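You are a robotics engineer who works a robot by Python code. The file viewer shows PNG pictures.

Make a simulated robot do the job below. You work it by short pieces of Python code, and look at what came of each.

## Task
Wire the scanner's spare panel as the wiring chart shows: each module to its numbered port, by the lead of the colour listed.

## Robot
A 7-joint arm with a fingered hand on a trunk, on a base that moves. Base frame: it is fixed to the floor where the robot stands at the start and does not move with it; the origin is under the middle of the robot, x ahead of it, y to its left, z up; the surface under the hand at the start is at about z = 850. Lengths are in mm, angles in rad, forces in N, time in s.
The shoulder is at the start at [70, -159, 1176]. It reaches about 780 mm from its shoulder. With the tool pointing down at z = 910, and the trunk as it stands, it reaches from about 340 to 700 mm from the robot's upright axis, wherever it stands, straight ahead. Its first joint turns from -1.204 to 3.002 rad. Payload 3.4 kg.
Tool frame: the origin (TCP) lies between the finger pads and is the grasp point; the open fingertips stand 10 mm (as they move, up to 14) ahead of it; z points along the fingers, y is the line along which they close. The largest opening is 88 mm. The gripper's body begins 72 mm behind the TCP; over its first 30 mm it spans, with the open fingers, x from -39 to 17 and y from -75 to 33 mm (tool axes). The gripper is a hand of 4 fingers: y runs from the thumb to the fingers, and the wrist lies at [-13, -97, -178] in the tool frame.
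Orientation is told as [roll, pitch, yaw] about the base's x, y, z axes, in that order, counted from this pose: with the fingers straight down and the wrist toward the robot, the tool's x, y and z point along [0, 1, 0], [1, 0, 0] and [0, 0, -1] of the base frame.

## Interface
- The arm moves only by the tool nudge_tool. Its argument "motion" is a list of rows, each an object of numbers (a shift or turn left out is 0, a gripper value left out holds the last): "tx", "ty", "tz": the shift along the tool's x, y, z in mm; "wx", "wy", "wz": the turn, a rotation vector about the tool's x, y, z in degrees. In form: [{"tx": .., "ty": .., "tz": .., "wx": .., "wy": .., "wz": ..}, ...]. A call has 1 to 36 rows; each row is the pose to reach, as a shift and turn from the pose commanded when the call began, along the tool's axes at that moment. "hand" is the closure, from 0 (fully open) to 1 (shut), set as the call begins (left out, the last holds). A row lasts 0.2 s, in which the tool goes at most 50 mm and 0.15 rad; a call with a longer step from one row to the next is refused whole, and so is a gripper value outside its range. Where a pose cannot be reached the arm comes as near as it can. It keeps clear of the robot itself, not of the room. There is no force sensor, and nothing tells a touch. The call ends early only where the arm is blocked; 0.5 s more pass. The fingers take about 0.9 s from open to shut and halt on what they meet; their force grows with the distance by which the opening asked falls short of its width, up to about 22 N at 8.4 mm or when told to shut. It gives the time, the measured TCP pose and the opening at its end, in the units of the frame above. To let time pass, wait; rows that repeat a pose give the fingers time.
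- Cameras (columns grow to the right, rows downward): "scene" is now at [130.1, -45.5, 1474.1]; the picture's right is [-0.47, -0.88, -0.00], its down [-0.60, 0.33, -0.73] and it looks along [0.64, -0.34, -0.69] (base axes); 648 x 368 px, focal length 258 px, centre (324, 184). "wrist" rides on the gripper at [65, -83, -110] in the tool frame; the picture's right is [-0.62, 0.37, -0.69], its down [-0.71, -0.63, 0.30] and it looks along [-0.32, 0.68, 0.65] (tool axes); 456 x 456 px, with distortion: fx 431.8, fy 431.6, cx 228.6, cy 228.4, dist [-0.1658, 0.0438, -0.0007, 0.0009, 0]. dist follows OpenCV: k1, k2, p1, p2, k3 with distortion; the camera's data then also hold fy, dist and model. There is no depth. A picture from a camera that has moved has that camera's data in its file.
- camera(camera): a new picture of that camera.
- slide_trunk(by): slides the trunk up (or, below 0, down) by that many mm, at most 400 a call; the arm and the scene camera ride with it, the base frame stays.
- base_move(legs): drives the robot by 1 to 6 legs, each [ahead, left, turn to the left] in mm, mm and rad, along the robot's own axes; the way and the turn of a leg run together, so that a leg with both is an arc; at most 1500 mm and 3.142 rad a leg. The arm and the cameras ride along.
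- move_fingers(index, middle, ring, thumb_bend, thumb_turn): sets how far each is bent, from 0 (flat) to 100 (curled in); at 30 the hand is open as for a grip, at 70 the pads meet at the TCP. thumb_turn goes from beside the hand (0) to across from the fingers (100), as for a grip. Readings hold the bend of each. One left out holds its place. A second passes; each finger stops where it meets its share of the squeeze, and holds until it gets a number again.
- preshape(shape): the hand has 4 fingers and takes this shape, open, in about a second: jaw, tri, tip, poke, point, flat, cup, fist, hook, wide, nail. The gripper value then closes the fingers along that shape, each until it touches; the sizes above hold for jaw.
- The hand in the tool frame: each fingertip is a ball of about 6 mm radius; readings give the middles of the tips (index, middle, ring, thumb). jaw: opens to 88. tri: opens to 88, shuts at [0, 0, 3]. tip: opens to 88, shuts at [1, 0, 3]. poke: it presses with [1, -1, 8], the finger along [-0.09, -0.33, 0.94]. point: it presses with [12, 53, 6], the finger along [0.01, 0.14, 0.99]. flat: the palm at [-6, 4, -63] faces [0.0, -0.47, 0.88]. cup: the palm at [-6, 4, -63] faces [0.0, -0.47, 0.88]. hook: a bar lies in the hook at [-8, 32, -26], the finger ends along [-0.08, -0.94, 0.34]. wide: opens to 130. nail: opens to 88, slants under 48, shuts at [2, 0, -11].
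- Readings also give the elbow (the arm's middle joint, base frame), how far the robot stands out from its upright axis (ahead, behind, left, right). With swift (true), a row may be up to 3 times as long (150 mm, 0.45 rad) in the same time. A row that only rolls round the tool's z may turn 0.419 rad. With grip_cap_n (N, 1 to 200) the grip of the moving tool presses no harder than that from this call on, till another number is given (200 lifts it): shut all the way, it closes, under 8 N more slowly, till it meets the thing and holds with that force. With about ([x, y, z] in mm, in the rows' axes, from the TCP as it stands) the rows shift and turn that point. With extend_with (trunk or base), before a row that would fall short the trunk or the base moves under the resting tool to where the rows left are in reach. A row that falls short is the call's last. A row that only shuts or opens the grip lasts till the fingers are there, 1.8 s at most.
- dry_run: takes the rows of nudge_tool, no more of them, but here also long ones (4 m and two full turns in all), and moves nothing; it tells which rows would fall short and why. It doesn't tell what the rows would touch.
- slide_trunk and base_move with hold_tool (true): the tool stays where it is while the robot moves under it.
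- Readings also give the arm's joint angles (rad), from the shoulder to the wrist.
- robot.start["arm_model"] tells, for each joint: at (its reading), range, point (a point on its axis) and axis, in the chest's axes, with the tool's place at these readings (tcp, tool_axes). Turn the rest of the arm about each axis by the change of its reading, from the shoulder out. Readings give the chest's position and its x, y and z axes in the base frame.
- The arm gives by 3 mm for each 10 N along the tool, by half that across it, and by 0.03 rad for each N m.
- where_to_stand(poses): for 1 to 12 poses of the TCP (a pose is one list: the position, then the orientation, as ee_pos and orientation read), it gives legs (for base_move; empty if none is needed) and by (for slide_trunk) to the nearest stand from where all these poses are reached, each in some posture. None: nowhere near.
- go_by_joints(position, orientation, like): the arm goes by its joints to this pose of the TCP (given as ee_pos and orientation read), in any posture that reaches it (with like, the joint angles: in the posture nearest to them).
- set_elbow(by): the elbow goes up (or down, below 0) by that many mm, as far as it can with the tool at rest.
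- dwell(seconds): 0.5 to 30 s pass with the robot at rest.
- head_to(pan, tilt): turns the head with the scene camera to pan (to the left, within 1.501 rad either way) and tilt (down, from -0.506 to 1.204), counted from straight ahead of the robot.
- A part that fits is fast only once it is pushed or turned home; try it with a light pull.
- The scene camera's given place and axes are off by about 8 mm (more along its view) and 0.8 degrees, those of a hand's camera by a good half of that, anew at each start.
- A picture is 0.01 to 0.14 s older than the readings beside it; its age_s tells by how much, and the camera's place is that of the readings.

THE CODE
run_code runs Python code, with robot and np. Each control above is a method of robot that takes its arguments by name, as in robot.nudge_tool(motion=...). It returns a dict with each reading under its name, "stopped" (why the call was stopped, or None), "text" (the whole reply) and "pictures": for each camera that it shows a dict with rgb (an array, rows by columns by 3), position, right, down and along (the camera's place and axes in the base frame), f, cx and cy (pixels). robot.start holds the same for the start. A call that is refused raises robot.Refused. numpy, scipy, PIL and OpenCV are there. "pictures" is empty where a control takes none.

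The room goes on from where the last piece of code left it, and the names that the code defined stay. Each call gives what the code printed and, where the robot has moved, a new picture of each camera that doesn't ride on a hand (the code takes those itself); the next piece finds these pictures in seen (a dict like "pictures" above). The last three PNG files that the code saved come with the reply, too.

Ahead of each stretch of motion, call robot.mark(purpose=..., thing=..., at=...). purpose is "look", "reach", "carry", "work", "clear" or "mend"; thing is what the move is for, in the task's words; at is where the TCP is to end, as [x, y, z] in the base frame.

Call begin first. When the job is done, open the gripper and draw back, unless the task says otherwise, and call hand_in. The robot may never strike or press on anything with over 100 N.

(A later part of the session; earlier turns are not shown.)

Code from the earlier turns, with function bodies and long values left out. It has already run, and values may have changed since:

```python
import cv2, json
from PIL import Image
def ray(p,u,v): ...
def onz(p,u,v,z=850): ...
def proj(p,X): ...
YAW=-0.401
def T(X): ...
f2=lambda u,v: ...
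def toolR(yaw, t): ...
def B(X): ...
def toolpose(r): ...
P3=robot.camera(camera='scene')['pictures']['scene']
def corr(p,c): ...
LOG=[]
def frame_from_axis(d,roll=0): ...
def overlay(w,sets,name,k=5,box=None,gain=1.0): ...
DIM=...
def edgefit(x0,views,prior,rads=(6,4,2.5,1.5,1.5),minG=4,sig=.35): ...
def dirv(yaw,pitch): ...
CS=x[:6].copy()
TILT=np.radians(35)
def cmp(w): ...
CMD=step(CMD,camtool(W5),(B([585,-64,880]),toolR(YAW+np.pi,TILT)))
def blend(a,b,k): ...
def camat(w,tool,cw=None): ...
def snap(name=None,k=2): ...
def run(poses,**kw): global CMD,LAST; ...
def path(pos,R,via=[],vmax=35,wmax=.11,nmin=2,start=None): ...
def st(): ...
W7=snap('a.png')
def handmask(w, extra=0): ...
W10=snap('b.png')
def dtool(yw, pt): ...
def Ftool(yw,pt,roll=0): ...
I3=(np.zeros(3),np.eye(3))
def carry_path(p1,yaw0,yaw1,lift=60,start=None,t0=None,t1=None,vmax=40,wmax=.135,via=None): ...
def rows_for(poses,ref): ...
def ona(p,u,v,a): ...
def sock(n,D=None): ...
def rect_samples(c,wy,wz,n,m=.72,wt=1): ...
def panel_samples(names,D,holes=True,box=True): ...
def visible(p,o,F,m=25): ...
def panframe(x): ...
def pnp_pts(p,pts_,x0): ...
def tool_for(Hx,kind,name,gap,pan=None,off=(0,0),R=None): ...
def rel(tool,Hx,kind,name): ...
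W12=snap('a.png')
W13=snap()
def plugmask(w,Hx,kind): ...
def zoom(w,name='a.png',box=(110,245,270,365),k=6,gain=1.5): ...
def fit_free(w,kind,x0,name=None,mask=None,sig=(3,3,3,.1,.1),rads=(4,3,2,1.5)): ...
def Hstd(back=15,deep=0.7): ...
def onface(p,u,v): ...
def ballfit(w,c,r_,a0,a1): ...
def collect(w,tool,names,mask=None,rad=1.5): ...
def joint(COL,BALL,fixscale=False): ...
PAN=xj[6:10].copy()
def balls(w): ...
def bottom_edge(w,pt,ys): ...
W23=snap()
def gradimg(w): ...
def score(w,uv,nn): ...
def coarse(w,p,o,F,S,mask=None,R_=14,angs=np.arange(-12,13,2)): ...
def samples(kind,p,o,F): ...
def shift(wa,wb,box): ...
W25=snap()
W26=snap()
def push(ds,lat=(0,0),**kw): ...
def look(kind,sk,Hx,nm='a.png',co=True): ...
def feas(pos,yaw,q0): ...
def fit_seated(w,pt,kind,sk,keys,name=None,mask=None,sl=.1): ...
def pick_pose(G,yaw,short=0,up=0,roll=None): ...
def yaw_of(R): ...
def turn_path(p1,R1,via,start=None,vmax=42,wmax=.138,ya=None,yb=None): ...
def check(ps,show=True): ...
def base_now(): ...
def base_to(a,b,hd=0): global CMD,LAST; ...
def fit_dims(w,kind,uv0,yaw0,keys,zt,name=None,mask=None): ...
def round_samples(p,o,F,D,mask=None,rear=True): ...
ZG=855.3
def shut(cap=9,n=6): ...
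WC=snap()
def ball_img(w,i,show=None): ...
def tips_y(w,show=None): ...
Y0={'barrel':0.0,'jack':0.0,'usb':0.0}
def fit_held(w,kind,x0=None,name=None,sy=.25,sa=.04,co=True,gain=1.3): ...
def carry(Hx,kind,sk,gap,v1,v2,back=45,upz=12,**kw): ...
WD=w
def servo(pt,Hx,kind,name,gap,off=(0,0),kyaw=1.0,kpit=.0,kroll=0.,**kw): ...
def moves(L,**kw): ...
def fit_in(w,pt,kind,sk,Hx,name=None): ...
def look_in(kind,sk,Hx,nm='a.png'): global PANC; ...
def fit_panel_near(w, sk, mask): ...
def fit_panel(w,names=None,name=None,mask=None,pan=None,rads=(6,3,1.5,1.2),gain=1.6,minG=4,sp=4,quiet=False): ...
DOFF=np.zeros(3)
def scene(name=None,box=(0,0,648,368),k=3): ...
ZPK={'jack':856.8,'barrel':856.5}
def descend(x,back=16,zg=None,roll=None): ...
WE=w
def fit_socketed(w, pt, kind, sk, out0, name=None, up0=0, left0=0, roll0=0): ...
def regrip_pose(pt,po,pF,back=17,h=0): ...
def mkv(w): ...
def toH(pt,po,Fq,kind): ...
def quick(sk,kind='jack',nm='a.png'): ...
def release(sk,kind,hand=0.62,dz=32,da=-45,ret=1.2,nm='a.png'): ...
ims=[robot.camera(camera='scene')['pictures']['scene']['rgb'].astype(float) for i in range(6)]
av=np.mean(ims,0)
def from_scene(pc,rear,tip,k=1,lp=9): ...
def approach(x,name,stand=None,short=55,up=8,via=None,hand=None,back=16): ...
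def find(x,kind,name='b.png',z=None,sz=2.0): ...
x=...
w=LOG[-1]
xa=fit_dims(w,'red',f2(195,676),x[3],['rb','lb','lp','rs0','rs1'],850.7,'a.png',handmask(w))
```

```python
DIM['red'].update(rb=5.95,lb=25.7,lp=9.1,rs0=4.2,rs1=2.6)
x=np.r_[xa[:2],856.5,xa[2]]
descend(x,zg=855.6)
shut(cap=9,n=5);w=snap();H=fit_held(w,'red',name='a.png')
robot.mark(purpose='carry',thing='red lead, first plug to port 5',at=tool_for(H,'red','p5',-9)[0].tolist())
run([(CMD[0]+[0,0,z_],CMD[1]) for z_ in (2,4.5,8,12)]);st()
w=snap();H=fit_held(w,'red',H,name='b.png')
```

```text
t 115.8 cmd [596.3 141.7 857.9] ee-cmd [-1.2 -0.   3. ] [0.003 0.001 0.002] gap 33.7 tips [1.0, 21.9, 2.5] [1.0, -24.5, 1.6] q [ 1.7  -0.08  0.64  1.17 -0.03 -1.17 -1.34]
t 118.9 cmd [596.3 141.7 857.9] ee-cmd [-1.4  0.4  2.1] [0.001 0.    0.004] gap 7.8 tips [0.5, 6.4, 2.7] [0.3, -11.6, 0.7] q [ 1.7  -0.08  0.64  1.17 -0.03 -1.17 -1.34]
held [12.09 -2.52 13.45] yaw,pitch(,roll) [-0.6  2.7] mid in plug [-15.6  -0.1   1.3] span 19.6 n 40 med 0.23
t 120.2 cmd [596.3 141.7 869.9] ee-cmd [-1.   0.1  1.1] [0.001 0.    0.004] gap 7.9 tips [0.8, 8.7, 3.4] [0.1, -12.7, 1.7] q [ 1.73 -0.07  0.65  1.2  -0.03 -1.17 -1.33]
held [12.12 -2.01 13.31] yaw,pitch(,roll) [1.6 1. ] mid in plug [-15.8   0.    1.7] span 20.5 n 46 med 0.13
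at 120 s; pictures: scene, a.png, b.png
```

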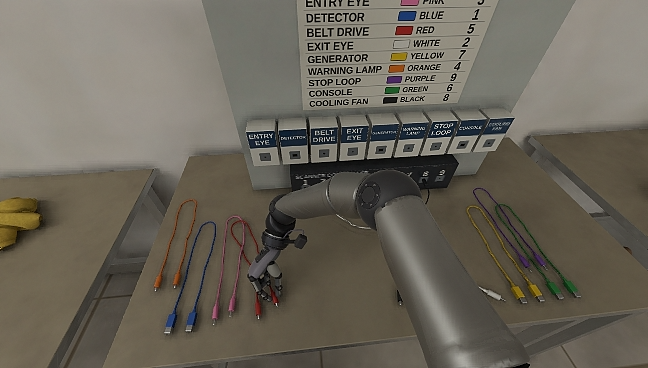

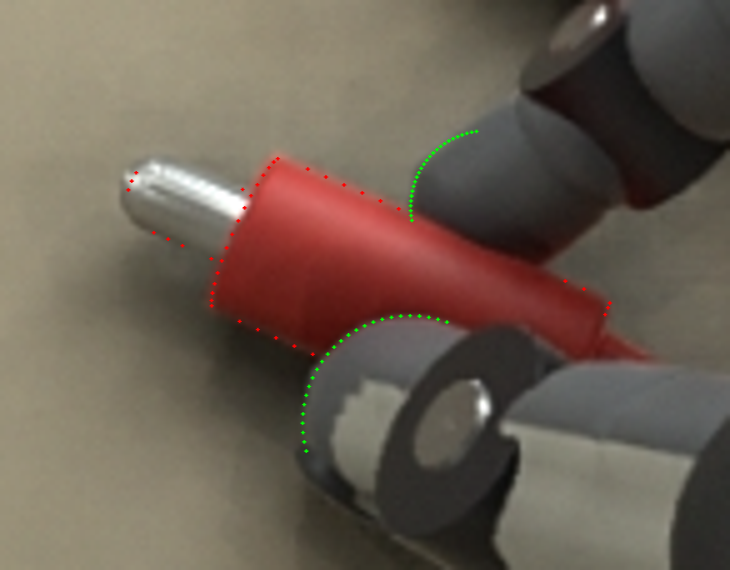

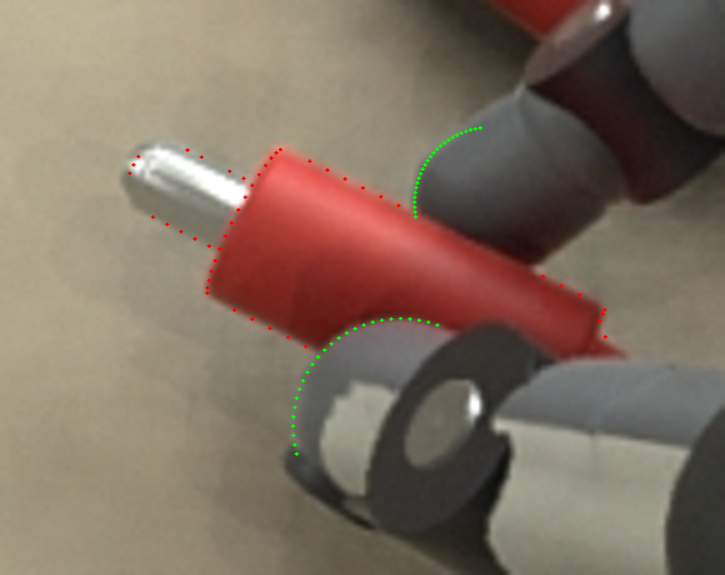

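```python
pm=B([670,40,945]);Rm=toolR(YAW+np.radians(100),TILT)
ps=turn_path(pm,Rm,[CMD[0]+[0,0,60],B([630,90,950])])
if check(ps):
    run(ps);st();w=snap('b.png');H=fit_held(w,'red',H,name='a.png')
```

```text
15 rows; every row is in reach | model end q [ 2.06  0.86  0.65  2.21  0.4   0.32 -0.92] margin 0.3
t 124.3 cmd [670.  40. 945.] ee-cmd [-0.5 -0.4  0.5] [-0.    -0.004 -0.001] gap 6.9 tips [1.1, 10.1, 4.4] [-0.1, -11.2, 1.6] q [ 2.07  0.86  0.65  2.21  0.4   0.33 -0.91]
held [12.98 -2.9  12.95] yaw,pitch(,roll) [-5.2 -6.2] mid in plug [-15.9   0.2   2.8] span 20.0 n 51 med 0.13
at 124 s; pictures: scene, b.png, a.png
```

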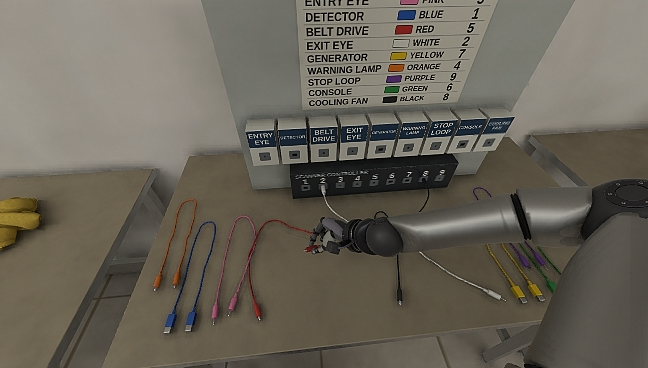

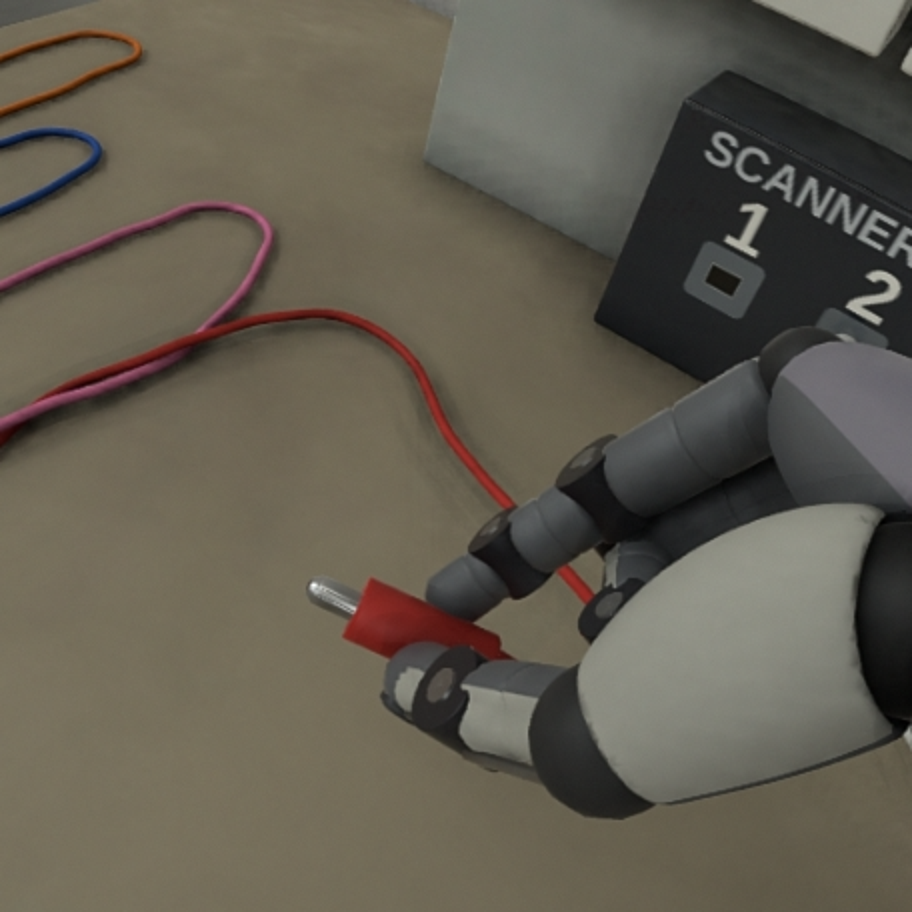

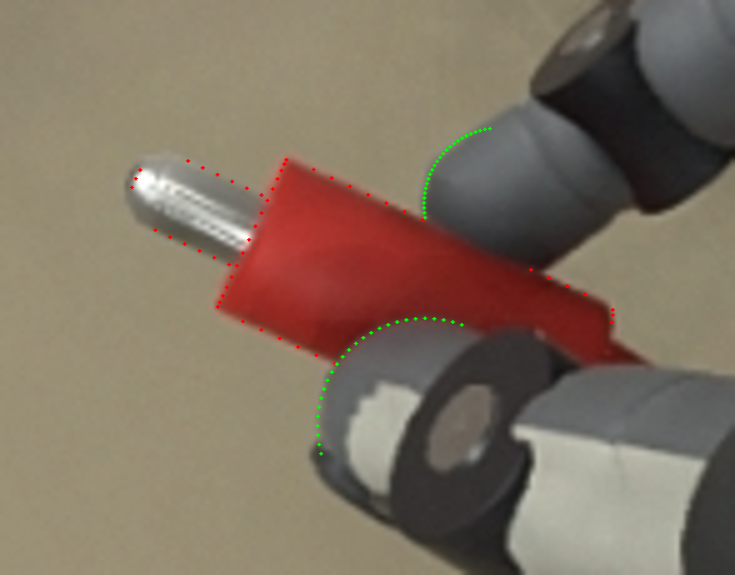

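```python
G=np.array([725,10,855.6]);p1,R1=pick_pose(G,np.radians(10))
ps=turn_path(p1+[0,0,7],R1,[B([700,15,945]),p1+[0,0,45]])
if check(ps):
    robot.mark(purpose='work',thing='red plug, seated in the pinch on the table',at=p1.tolist())
    run(ps);st();w=snap('b.png');H=fit_held(w,'red',H,name='a.png')
```

```text
14 rows; every row is in reach | model end q [1.49 0.39 1.1  1.88 0.74 1.7  0.14] margin 0.24
t 127.8 cmd [723.3   8.9 864.9] ee-cmd [-2.3  0.6 -0. ] [-0.001  0.001  0.   ] gap 6.7 tips [1.2, 8.5, 3.8] [0.5, -10.2, 1.5] q [1.49 0.38 1.1  1.88 0.74 1.71 0.15]
held [12.19 -3.11 14.66] yaw,pitch(,roll) [-7.2 -3.1] mid in plug [-16.5  -0.3   3.9] span 21.8 n 44 med 0.13
at 128 s; pictures: scene, b.png, a.png
```

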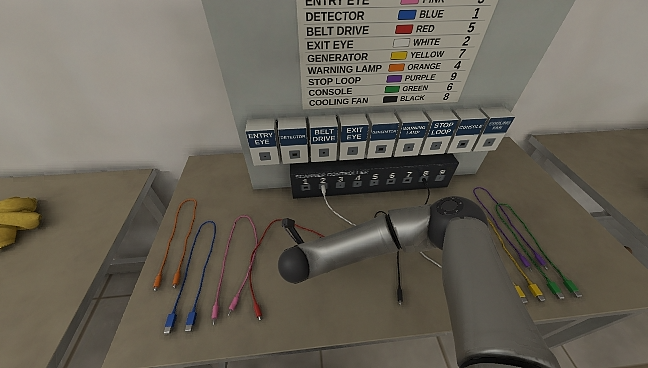

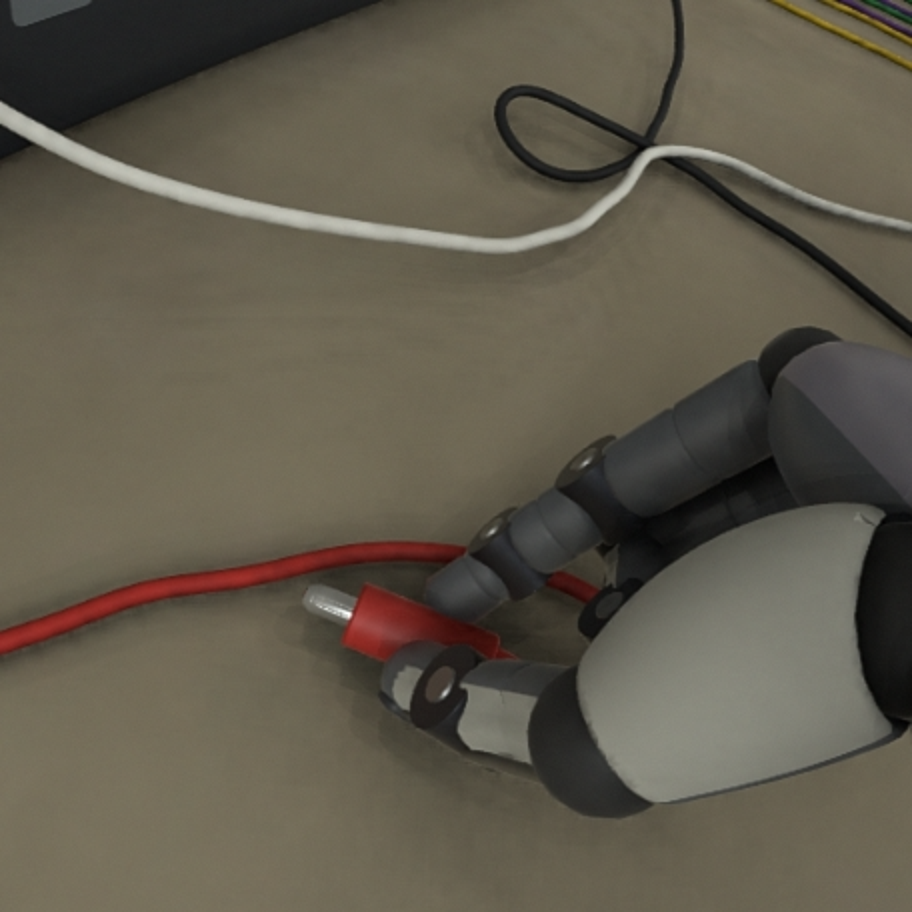

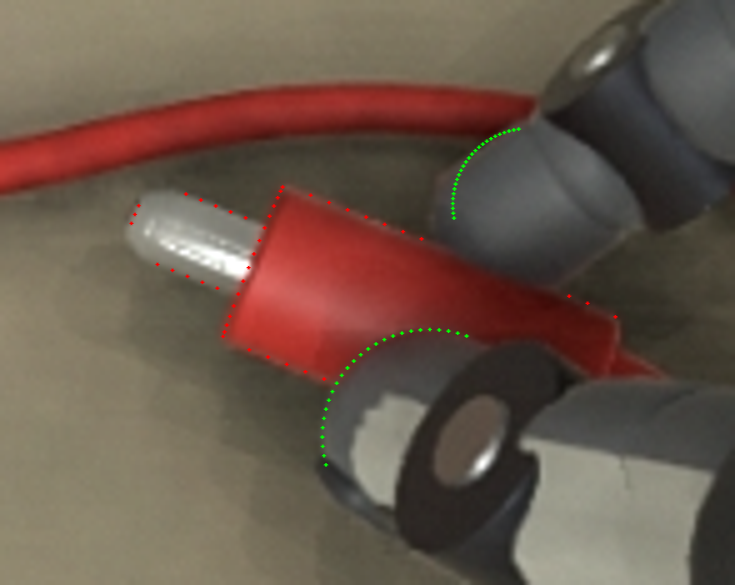

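```python
run([(p1+[0,0,z_],R1) for z_ in (4,2,.5,-.3)],grip_cap_n=4);st()
w=snap();H=fit_held(w,'red',H,name='a.png')
```

```text
t 129.0 cmd [723.3   8.9 857.6] ee-cmd [0.4 0.  2.7] [ 0.001 -0.004 -0.001] gap 9.9 tips [1.1, 7.4, 3.2] [0.1, -11.4, 2.2] q [1.48 0.38 1.09 1.86 0.73 1.7  0.15]
held [11.83 -3.23 13.76] yaw,pitch(,roll) [-6.5 -0.1] mid in plug [-16.3  -0.3   2.5] span 22.8 n 48 med 0.16
at 129 s; pictures: scene, a.png
```

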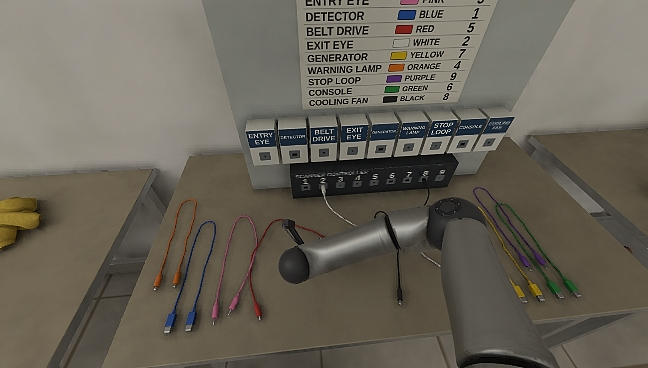

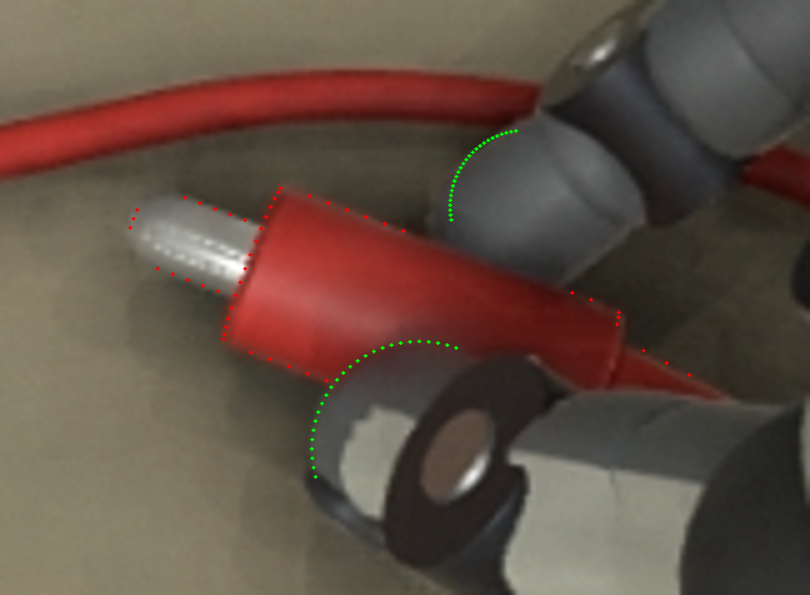

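```python
refs=[W10,W12,W13,W25,W26,WD,LOG[-4],LOG[-3],WC]
def tensor(w):
    gx,gy=gradimg(w);a=(gx*gx).sum(2);b=(gx*gy).sum(2);c=(gy*gy).sum(2);m=np.sqrt(a+c)+1e-6;k=np.minimum(m,8)/m**2
    return np.stack([(a-c)*k,2*b*k],-1).astype(np.float32)
TPL={}
for i,box in ((0,(-20,-42,48,12)),(3,(-28,-26,42,30))):
    acc=[]
    for w_ in refs:
        c=ball_img(w_,i);Tn=tensor(w_)
        gu,gv=np.meshgrid(np.arange(box[0],box[2]),np.arange(box[1],box[3]))
        acc.append(cv2.remap(Tn,(gu+c[0]).astype(np.float32),(gv+c[1]).astype(np.float32),cv2.INTER_LINEAR))
    M=np.median(acc,0);mag=np.linalg.norm(M,axis=2)
    keep=mag>2.5
    if i==0:keep&=((gv-0.42*gu)<2)&(gv>-0.75*gu-24)
    else:keep&=(gv>-24)&((gu<20)|(gv>-14))
    TPL[i]=(np.c_[gu[keep],gv[keep]].astype(float),M[keep]/mag[keep][:,None]*np.minimum(mag[keep],5)[:,None]);print(keep.sum())
old_ball=ball_img
def ball_img(w,i,show=None):
    p=camat(w,I3);c=proj(p,np.array(w['r']['fingertips'][i]))[0];P,M=TPL[i]
    if 'tens' not in w:w['tens']=tensor(w)
    for stp,R_ in ((1,9),(.2,1.2)):
        sh=np.array([(u,v) for u in np.arange(-R_,R_+.01,stp) for v in np.arange(-R_,R_+.01,stp)]);m=(P[None]+c+sh[:,None]).astype(np.float32)
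        sc=(cv2.remap(w['tens'],m[...,0],m[...,1],cv2.INTER_LINEAR)*M[None]).sum((1,2));c=c+sh[sc.argmax()]
    if show is not None:show+=[(c+P[::4],(0,255,0))]
    return c
for w_ in refs+[W23,WE,LOG[-2],LOG[-1]]:print((ball_img(w_,0)-old_ball(w_,0)).round(1),(ball_img(w_,3)-old_ball(w_,3)).round(1),end=' | ')
print()
for w_,k_ in [(W10,'barrel'),(W12,'barrel'),(W23,'barrel'),(W26,'barrel'),(WC,'jack'),(WD,'jack'),(WE,'jack'),(LOG[-5],'red'),(LOG[-4],'red'),(LOG[-3],'red'),(LOG[-2],'red')]:fit_held(w_,k_)
H=fit_held(LOG[-1],'red',H,name='a.png')
```

```text
1206
1985
[-0.  -0.3] [-0.1  0.1] | [0.  0.5] [-0.4  0.2] | [0.1 0.4] [-0.4  0.3] | [0.1 1.1] [ 0.1 -0. ] | [-0.2  0.5] [0.  0.4] | [-0.  -1.3] [-0.6 -0.9] | [ 0.2 -1.1] [0.3 0.2] | [-0.5  0.6] [-0.5  0.5] | [-0.4 -2.7] [ 0.2 -0.8] | [-0.1 -0.1] [0.8 0.5] | [ 2.7 -2.7] [ 0.2 -1.5] | [-4.3  3.5] [-0.4  1. ] | [-3.   2.2] [-0.4  0.8] | 
held [11.49 -2.05 13.04] yaw,pitch(,roll) [-1.9 -0.7] mid in plug [-14.8   0.    2.3] span 18.7 n 41 med 0.12
held [11.12 -1.99 13.92] yaw,pitch(,roll) [-1.6 -1. ] mid in plug [-14.9  -0.2   3.3] span 18.2 n 41 med 0.13
held [12.26 -3.02 13.38] yaw,pitch(,roll) [0.2 2.9] mid in plug [-15.9   0.2   1.1] span 20.0 n 44 med 0.14
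held [12.57 -3.9  12.85] yaw,pitch(,roll) [-1.3  1.2] mid in plug [-15.8   0.1   1. ] span 19.7 n 46 med 0.11
held [12.33  0.76 12.7 ] yaw,pitch(,roll) [-0.3  0.4] mid in plug [-15.4  -0.3   1.2] span 20.1 n 46 med 0.14
held [12.47  0.21 12.91] yaw,pitch(,roll) [-2.6 -7.3] mid in plug [-15.4   0.    3.4] span 20.1 n 40 med 0.13
held [11.74 -1.15 13.78] yaw,pitch(,roll) [-2.1  1.8] mid in plug [-15.6  -0.2   2. ] span 17.8 n 41 med 0.13
held [12.17 -2.55 13.42] yaw,pitch(,roll) [-1.  2.] mid in plug [-15.6  -0.3   1.4] span 19.9 n 39 med 0.23
held [12.06 -1.91 13.47] yaw,pitch(,roll) [1.4 0.8] mid in plug [-15.8  -0.1   1.9] span 21.0 n 46 med 0.13
held [13.15 -3.14 12.61] yaw,pitch(,roll) [-5.2 -6.2] mid in plug [-15.8   0.3   2.5] span 19.9 n 51 med 0.13
held [12.7  -3.94 13.4 ] yaw,pitch(,roll) [-6.3 -2.4] mid in plug [-15.9  -0.2   2.3] span 20.0 n 45 med 0.14
held [11.98 -3.69 12.86] yaw,pitch(,roll) [-4.9  2.1] mid in plug [-15.6  -0.4   1. ] span 21.6 n 47 med 0.15
at 129 s; pictures: a.png
```

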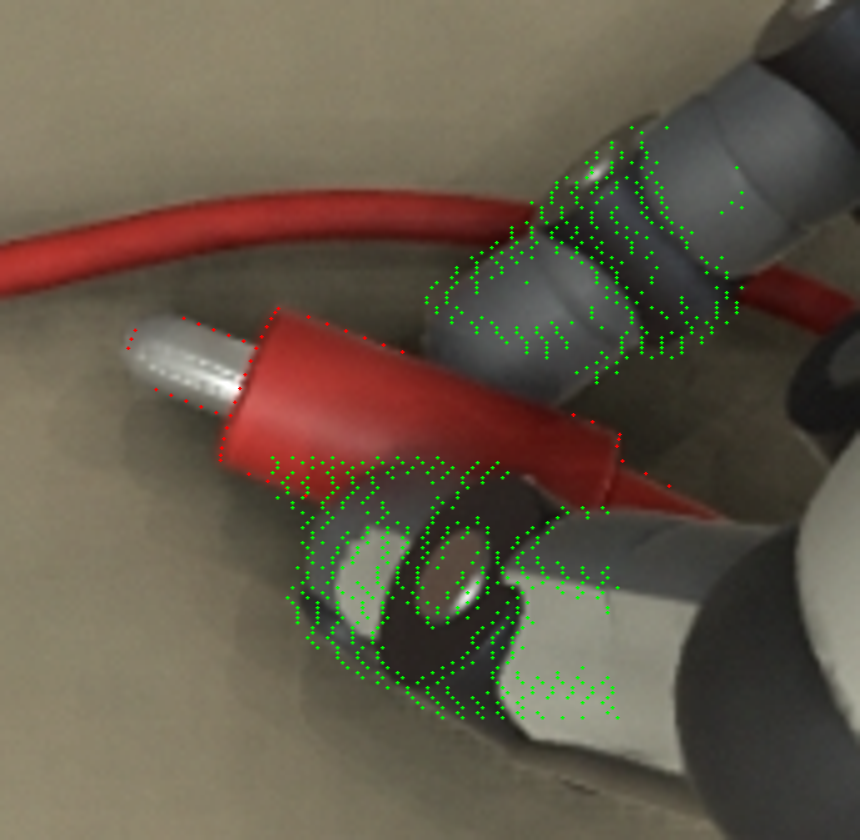

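```python
_bi=ball_img
def ball_img(w,i,show=None):
    c=_bi(w,i)
    if show is not None:
        a=np.radians(np.linspace(165,285,20));show+=[(c+[15.3,21.5][i//3]*np.c_[np.cos(a),np.sin(a)],(0,255,0))]
    return c
def lift_to(Hx,kind,sk,gap=7,cap=9,zt=None,vmax=32,kH=.5):
    Hm=Hx.copy();Hm[3]*=kH;Hm[4]=TILT
    if len(Hm)>5:Hm[5]=Hx[5]
    p1,R1=tool_for(Hm,kind,sk,gap);Fp=panframe(PAN)[1];c0=CMD[0].copy();zt=zt or p1[2]+25
    ps=[(c0+[0,0,2.5],CMD[1])]
    ps+=turn_path(p1,R1,[np.r_[c0[:2],zt],np.r_[(p1+Fp@[-70,0,0])[:2],zt],p1+Fp@[-25,0,0]],start=ps[0],vmax=vmax)
    if not check(ps,False):return None
    robot.mark(purpose='carry',thing='%s plug to %s'%(kind,sk),at=p1.tolist())
    run(ps,grip_cap_n=cap);st();return True
def aim(kind,sk,Hx,nm='a.png',sa=.06):
    w=snap();Hn=fit_held(w,kind,Hx,name=nm,sa=sa);pt=fit_panel(w,mask=plugmask(w,Hn,kind),rads=(6,3,1.5,1.2));e=rel(pt,Hn,kind,sk)
    global DOFF
    DOFF=pt[0]-blend(w['cmd'],toolpose(w['r']),.6)[0];return Hn,pt,e
if lift_to(H,'red','p5'):H,pt,e=aim('red','p5',H)
```

```text
t 132.1 cmd [ 872.2 -170.7  904.8] ee-cmd [ 0.4 -0.7 -1.8] [0.001 0.002 0.005] gap 6.3 tips [2.0, 3.2, 2.0] [0.9, -7.0, 0.7] q [ 1.58  0.56  1.11  1.34  0.82  1.39 -0.28]
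held [15.07 -3.1  15.84] yaw,pitch(,roll) [-5.3  2.1] mid in plug [-19.5  -0.    1.6] span 12.9 n 3 med 0.44
panel p4 p9 tool corr [-0.   -0.11 -0.11] [0.001 0.    0.001] sd [0.06 0.11 0.24] n,med (231, 0.07)
tip rel socket (in,left,up) [-2.67 -0.6  -1.86] axis left,up deg [ 3.  -2.2] roll 0.3
at 132 s; pictures: scene, a.png
```

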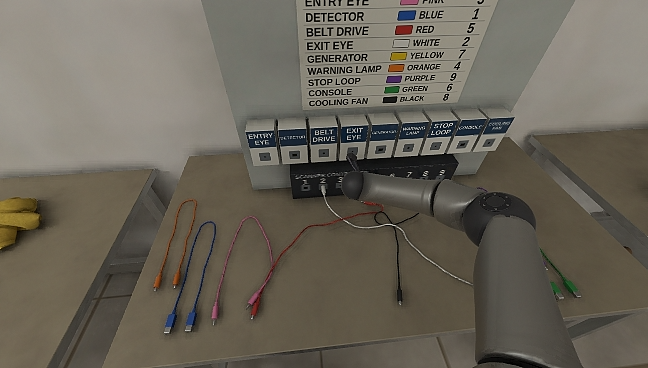

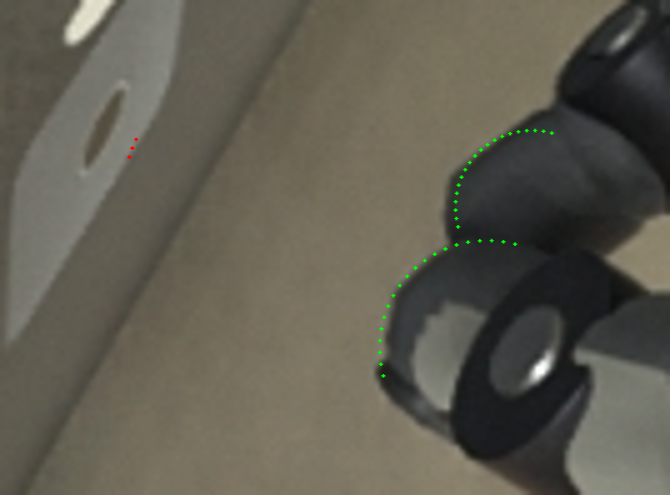

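```python
pc=scene('a.png',(200,170,450,340),5)
w=snap('b.png')
```

```text
at 132 s; pictures: a.png, b.png
```

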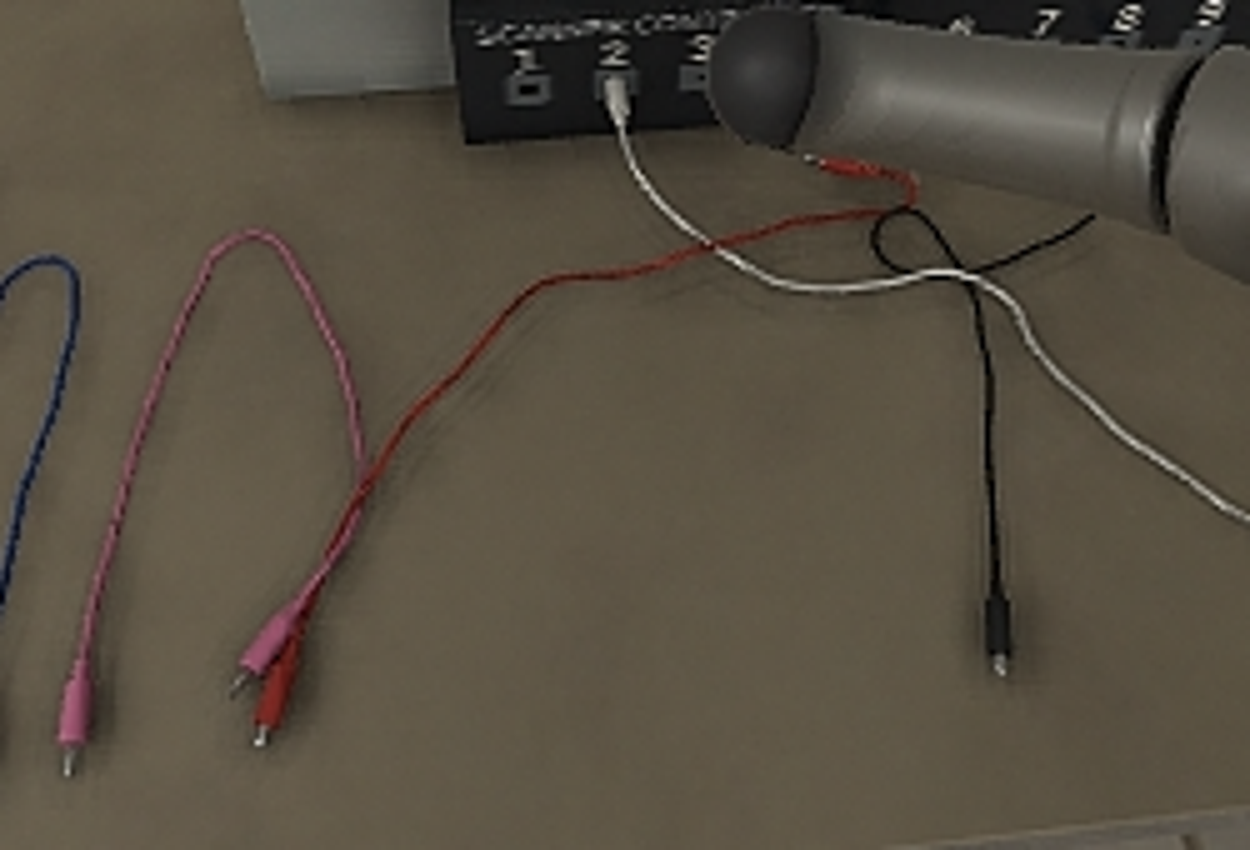

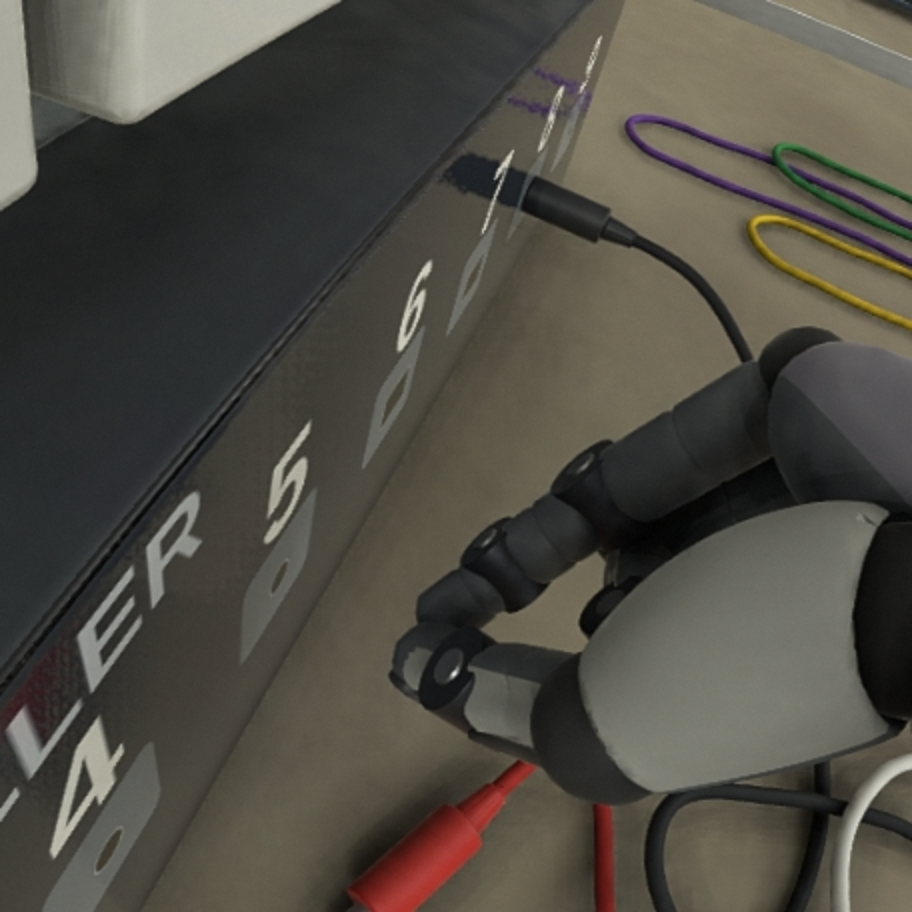

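```python
pT=camat(W7,I3)
for n,(u,v),x_ in [('PIP',(605,428),7.5),('DIP',(520,493),6.5),('MCP',(790,362),10)]:
    o,d=ray(pT,*f2(u,v));print(n,(o+d*(x_-o[0])/d[0]).round(1))
for n,(u,v),x_ in [('midPIP',(618,510),-1),('midDIP',(587,597),-1)]:
    o,d=ray(pT,*f2(u,v));print(n,(o+d*(x_-o[0])/d[0]).round(1))
pt=fit_panel(w,rads=(4,2,1.5,1.2));p=camat(w,pt)
a=T(onz(p,*f2(456,826),857));b=T(onz(p,*f2(366,905),857));print(a,b,np.degrees(np.arctan2(*(b-a)[1::-1])))
for uv in [(601,810),(603,900),(655,860),(690,795),(530,770)]:print(T(onz(p,*f2(*uv),853)).round())
```

```text
PIP [  7.5  35.7 -26.1]
DIP [ 6.5 26.1 -8.6]
MCP [ 10.   28.2 -64.7]
midPIP [ -1.   21.7 -27.4]
midDIP [ -1.    1.2 -27.6]
panel p4 p9 tool corr [-0.02 -0.07 -0.05] [0.001 0.    0.001] sd [0.06 0.11 0.24] n,med (233, 0.07)
[ 856.406 -156.944  857.   ] [ 867.27  -134.569  857.   ] 64.10120263604958
[ 827. -175.  853.]
[ 821. -156.  853.]
[ 812. -169.  853.]
[ 807. -188.  853.]
[ 845. -178.  853.]
at 132 s; pictures: none, as the robot has not moved
```

```python
x=np.r_[867.3,-134.6,856.5,np.radians(64)]
G=x[:3]-dirv(x[3],0)*16;G[2]=ZG
p0,R1=pick_pose(G,x[3],short=28,up=4)
ps=path(p0,R1,via=[CMD[0]+B([-25,0,0])],vmax=20,wmax=.135)
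if check(ps):
    robot.mark(purpose='mend',thing='red lead, first plug',at=B(G).tolist())
    run(ps,hand=0.64);st();x=find(x,'red')
```

```text
11 rows; every row is in reach | model end q [ 1.78  0.87  0.74  1.45  0.94  0.19 -1.21] margin 0.65
t 135.0 cmd [ 854.2 -166.   884.5] ee-cmd [-0.9 -1.  -0.7] [-0.003 -0.003  0.002] gap 28.2 tips [-0.2, 20.3, 4.5] [0.0, -22.7, 3.0] q [ 1.8   0.87  0.72  1.46  0.9   0.2  -1.17]
plug [ 867.8 -134.4  856. ] yaw,pitch [65.9 -2.1] n 61 med 0.13
at 135 s; pictures: scene, b.png
```

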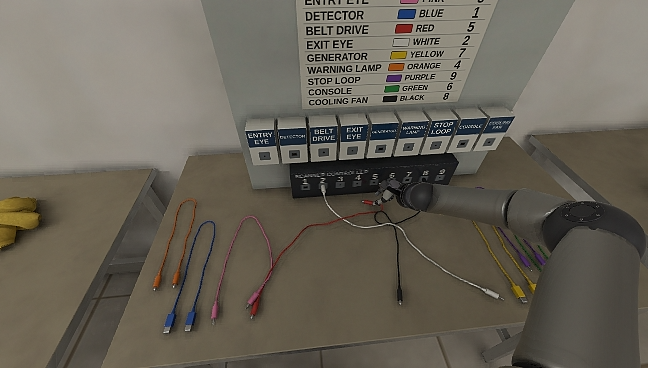

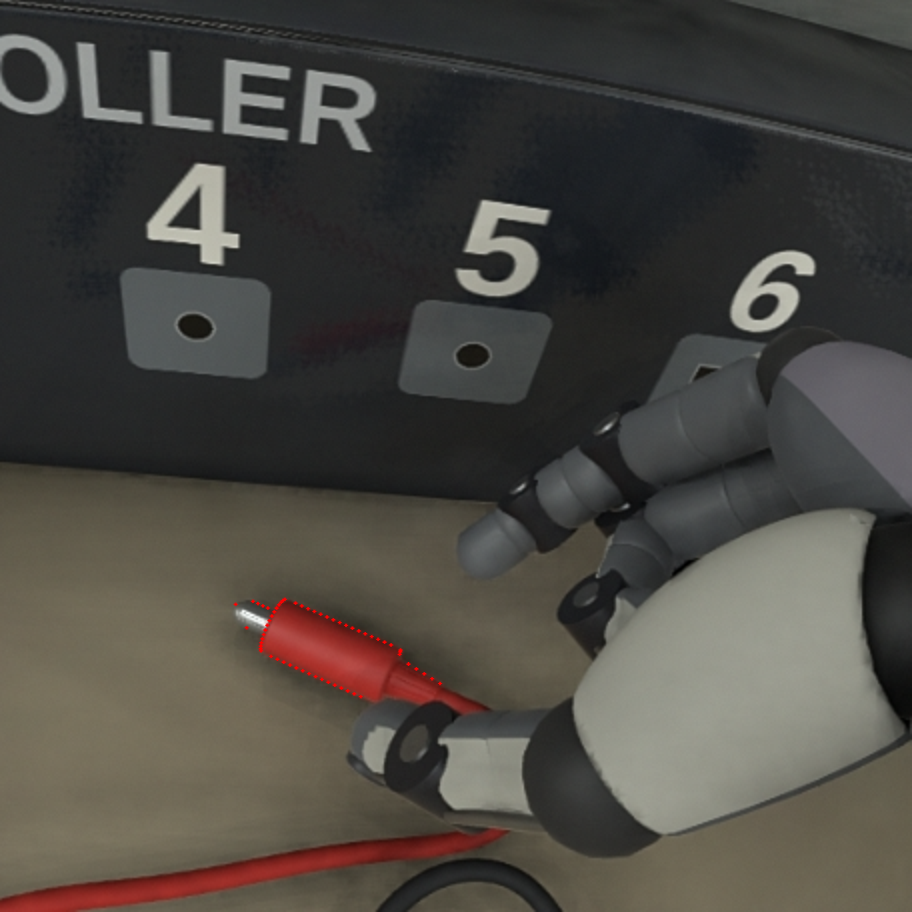

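```python
descend(x,zg=855.4)
shut(cap=9,n=4);w=snap();H=fit_held(w,'red')
robot.mark(purpose='carry',thing='red lead, first plug to port 5',at=tool_for(H,'red','p5',-9)[0].tolist())
run([(CMD[0]+[0,0,z_],CMD[1]) for z_ in (1.5,3,4.5,6,8)],hand=1.0,grip_cap_n=200);st()
w=snap();H=fit_held(w,'red',H,name='a.png')
```

```text
t 136.4 cmd [ 861.2 -151.1  857.7] ee-cmd [-0.2 -0.8  3.6] [ 0.001 -0.004  0.001] gap 28.7 tips [-0.2, 20.3, 4.5] [0.0, -22.7, 3.0] q [ 1.69  0.81  0.78  1.37  0.85  0.16 -1.14]
t 138.5 cmd [ 861.2 -151.1  857.7] ee-cmd [ 1.3 -0.2  2.1] [ 0.001 -0.005  0.002] gap 6.0 tips [0.9, 9.0, 4.5] [0.3, -10.0, 2.7] q [ 1.69  0.8   0.77  1.37  0.86  0.15 -1.14]
held [10.98 -0.38 12.22] yaw,pitch(,roll) [2.7 4. ] mid in plug [-14.4  -0.2   0.7] span 19.5 n 42 med 0.24
t 139.9 cmd [ 861.2 -151.1  865.7] ee-cmd [ 0.2 -0.4 -0.2] [0.    0.002 0.002] gap 6.4 tips [2.0, 9.5, 4.1] [-0.2, -9.4, 1.8] q [ 1.72  0.8   0.74  1.39  0.88  0.16 -1.14]
held [10.88 -1.8  12.61] yaw,pitch(,roll) [-5.   3.9] mid in plug [-14.3  -0.3   1.1] span 19.8 n 50 med 0.13
at 140 s; pictures: scene, a.png
```

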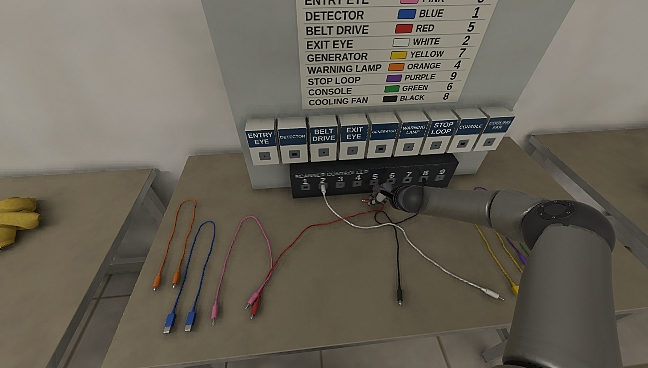

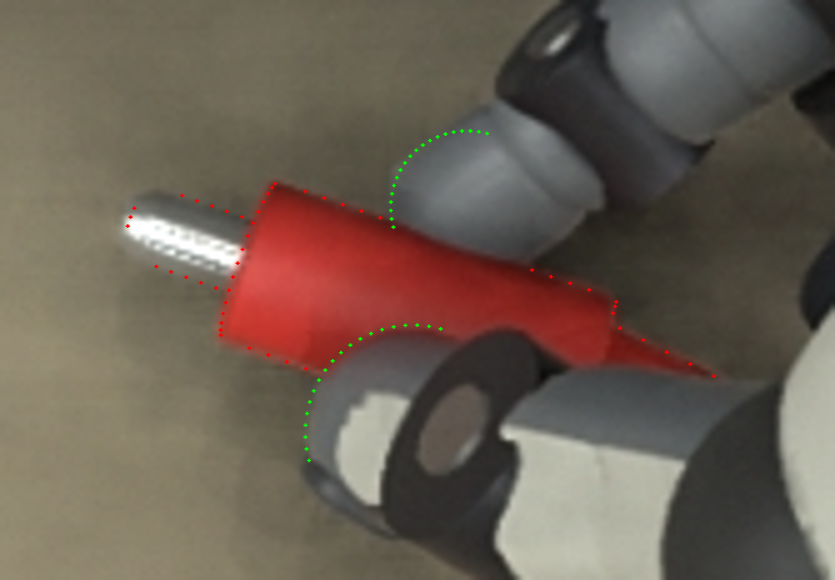

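```python
import inspect
w=snap('b.png');H=fit_held(w,'red',H,name='a.png');pc=scene('c.png',k=2);st()
```

```text
held [11.01 -1.95 12.51] yaw,pitch(,roll) [-5.7  3.1] mid in plug [-14.3  -0.2   1.1] span 19.8 n 50 med 0.13
t 139.9 cmd [ 861.2 -151.1  865.7] ee-cmd [ 0.2 -0.4 -0.2] [0.    0.002 0.002] gap 6.4 tips [2.0, 9.5, 4.1] [-0.2, -9.4, 1.8] q [ 1.72  0.8   0.74  1.39  0.88  0.16 -1.14]
at 140 s; pictures: b.png, a.png, c.png
```

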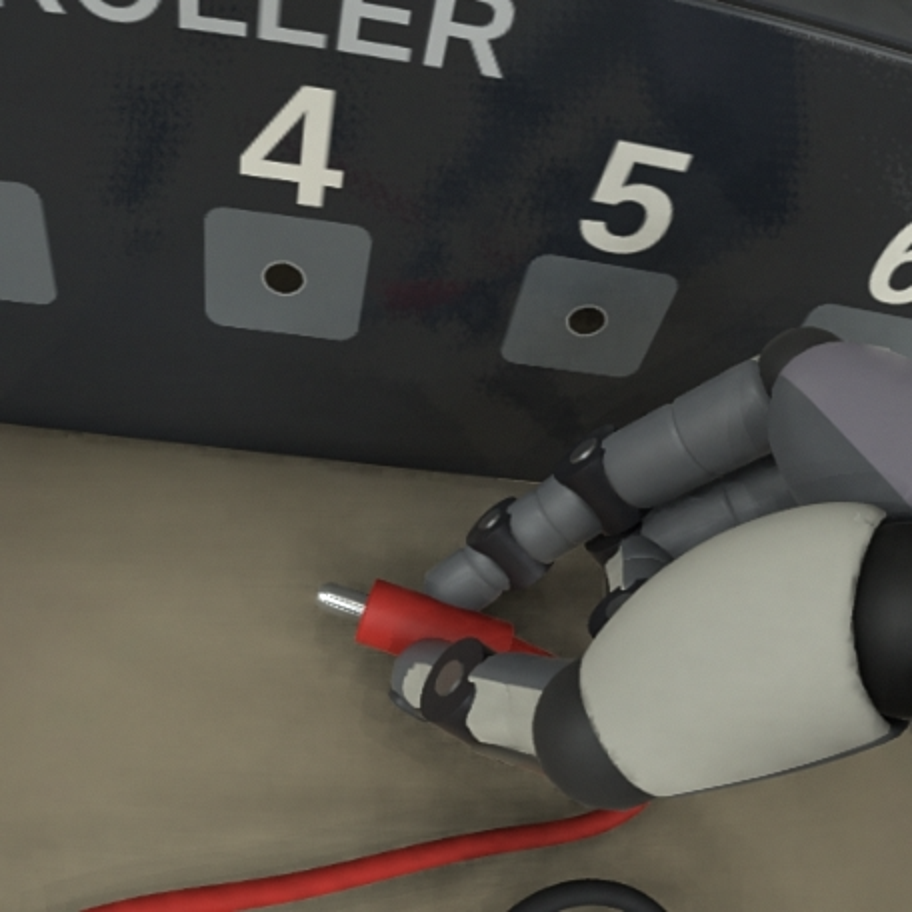

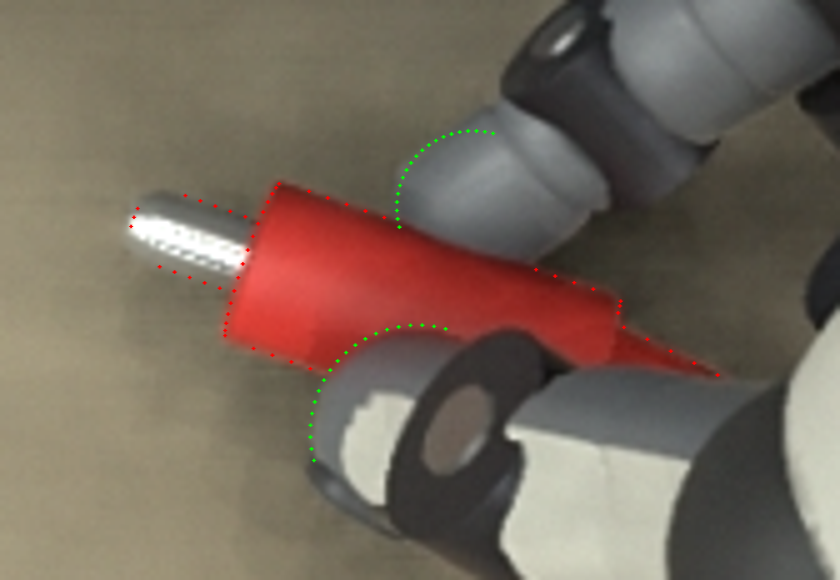

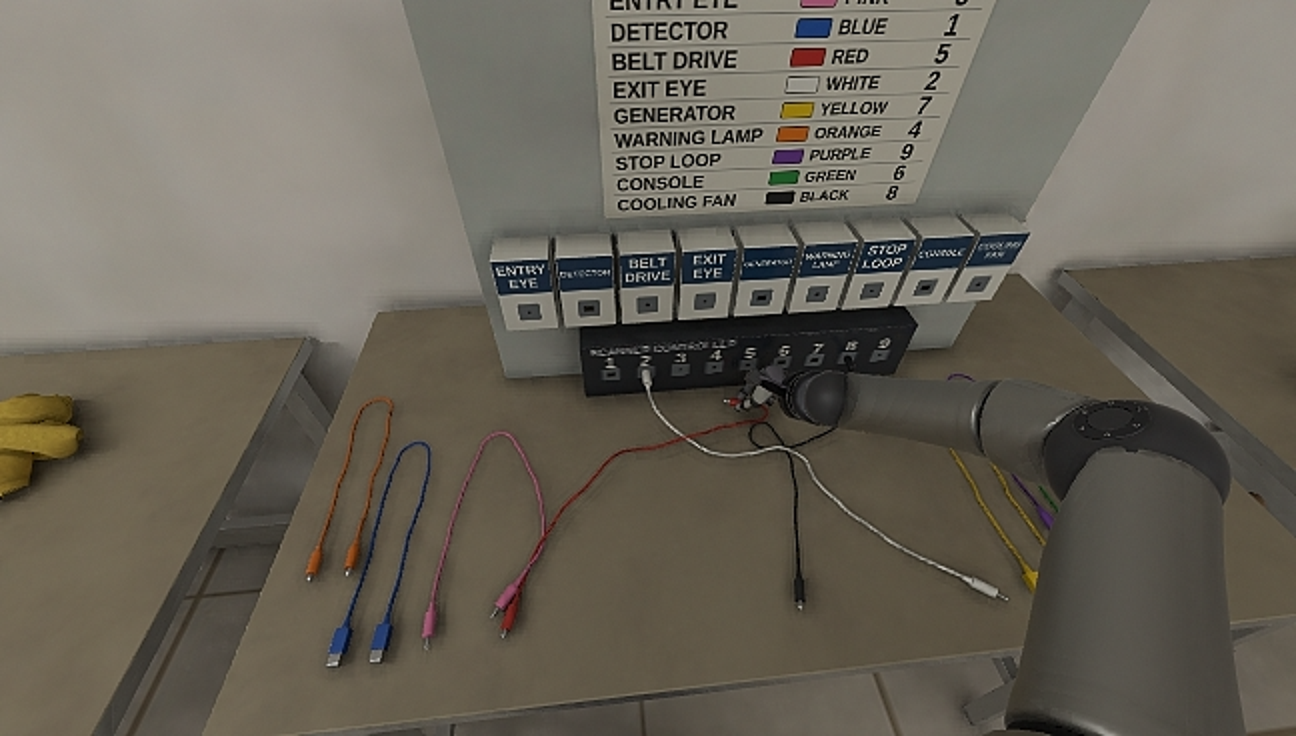

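```python
Hm=H.copy();Hm[3]*=.5;Hm[4]=TILT
p1,R1=tool_for(Hm,'red','p5',7);Fp=panframe(PAN)[1];c0=CMD[0].copy()
print(T(p1))
ps=[(c0+[0,0,2.5],CMD[1]),(c0+[0,0,6],CMD[1])]
ps+=turn_path(p1,R1,[c0+Fp@[-10,0,25],p1+Fp@[-35,0,3],p1+Fp@[-15,0,0]],start=ps[-1],vmax=25,wmax=.11)
if check(ps):
    robot.mark(purpose='carry',thing='red plug to port 5',at=p1.tolist())
    run(ps,grip_cap_n=200);st()
    H,pt,e=aim('red','p5',H);zoom(LOG[-1],'b.png',k=5)
```

```text
[ 873.294 -168.886  905.068]
15 rows; every row is in reach | model end q [ 1.55  0.57  1.17  1.33  0.79  1.42 -0.3 ] margin 0.59
t 143.9 cmd [ 873.3 -168.9  905.1] ee-cmd [ 0.4  0.4 -1.2] [ 0.001 -0.001  0.001] gap 5.5 tips [1.5, 9.0, 4.2] [1.3, -8.7, 2.4] q [ 1.51  0.57  1.21  1.33  0.76  1.43 -0.31]
held [11.29 -0.58 13.67] yaw,pitch(,roll) [-1.4  0.8] mid in plug [-14.7   0.1   2.5] span 18.6 n 40 med 0.13
panel p4 p9 tool corr [-0.45  0.06 -0.17] [ 0.    -0.001 -0.   ] sd [0.07 0.13 0.26] n,med (239, 0.07)
tip rel socket (in,left,up) [-6.47 -1.4  -1.51] axis left,up deg [-1.5 -0.7] roll 0.1
at 144 s; pictures: scene, a.png, b.png
```

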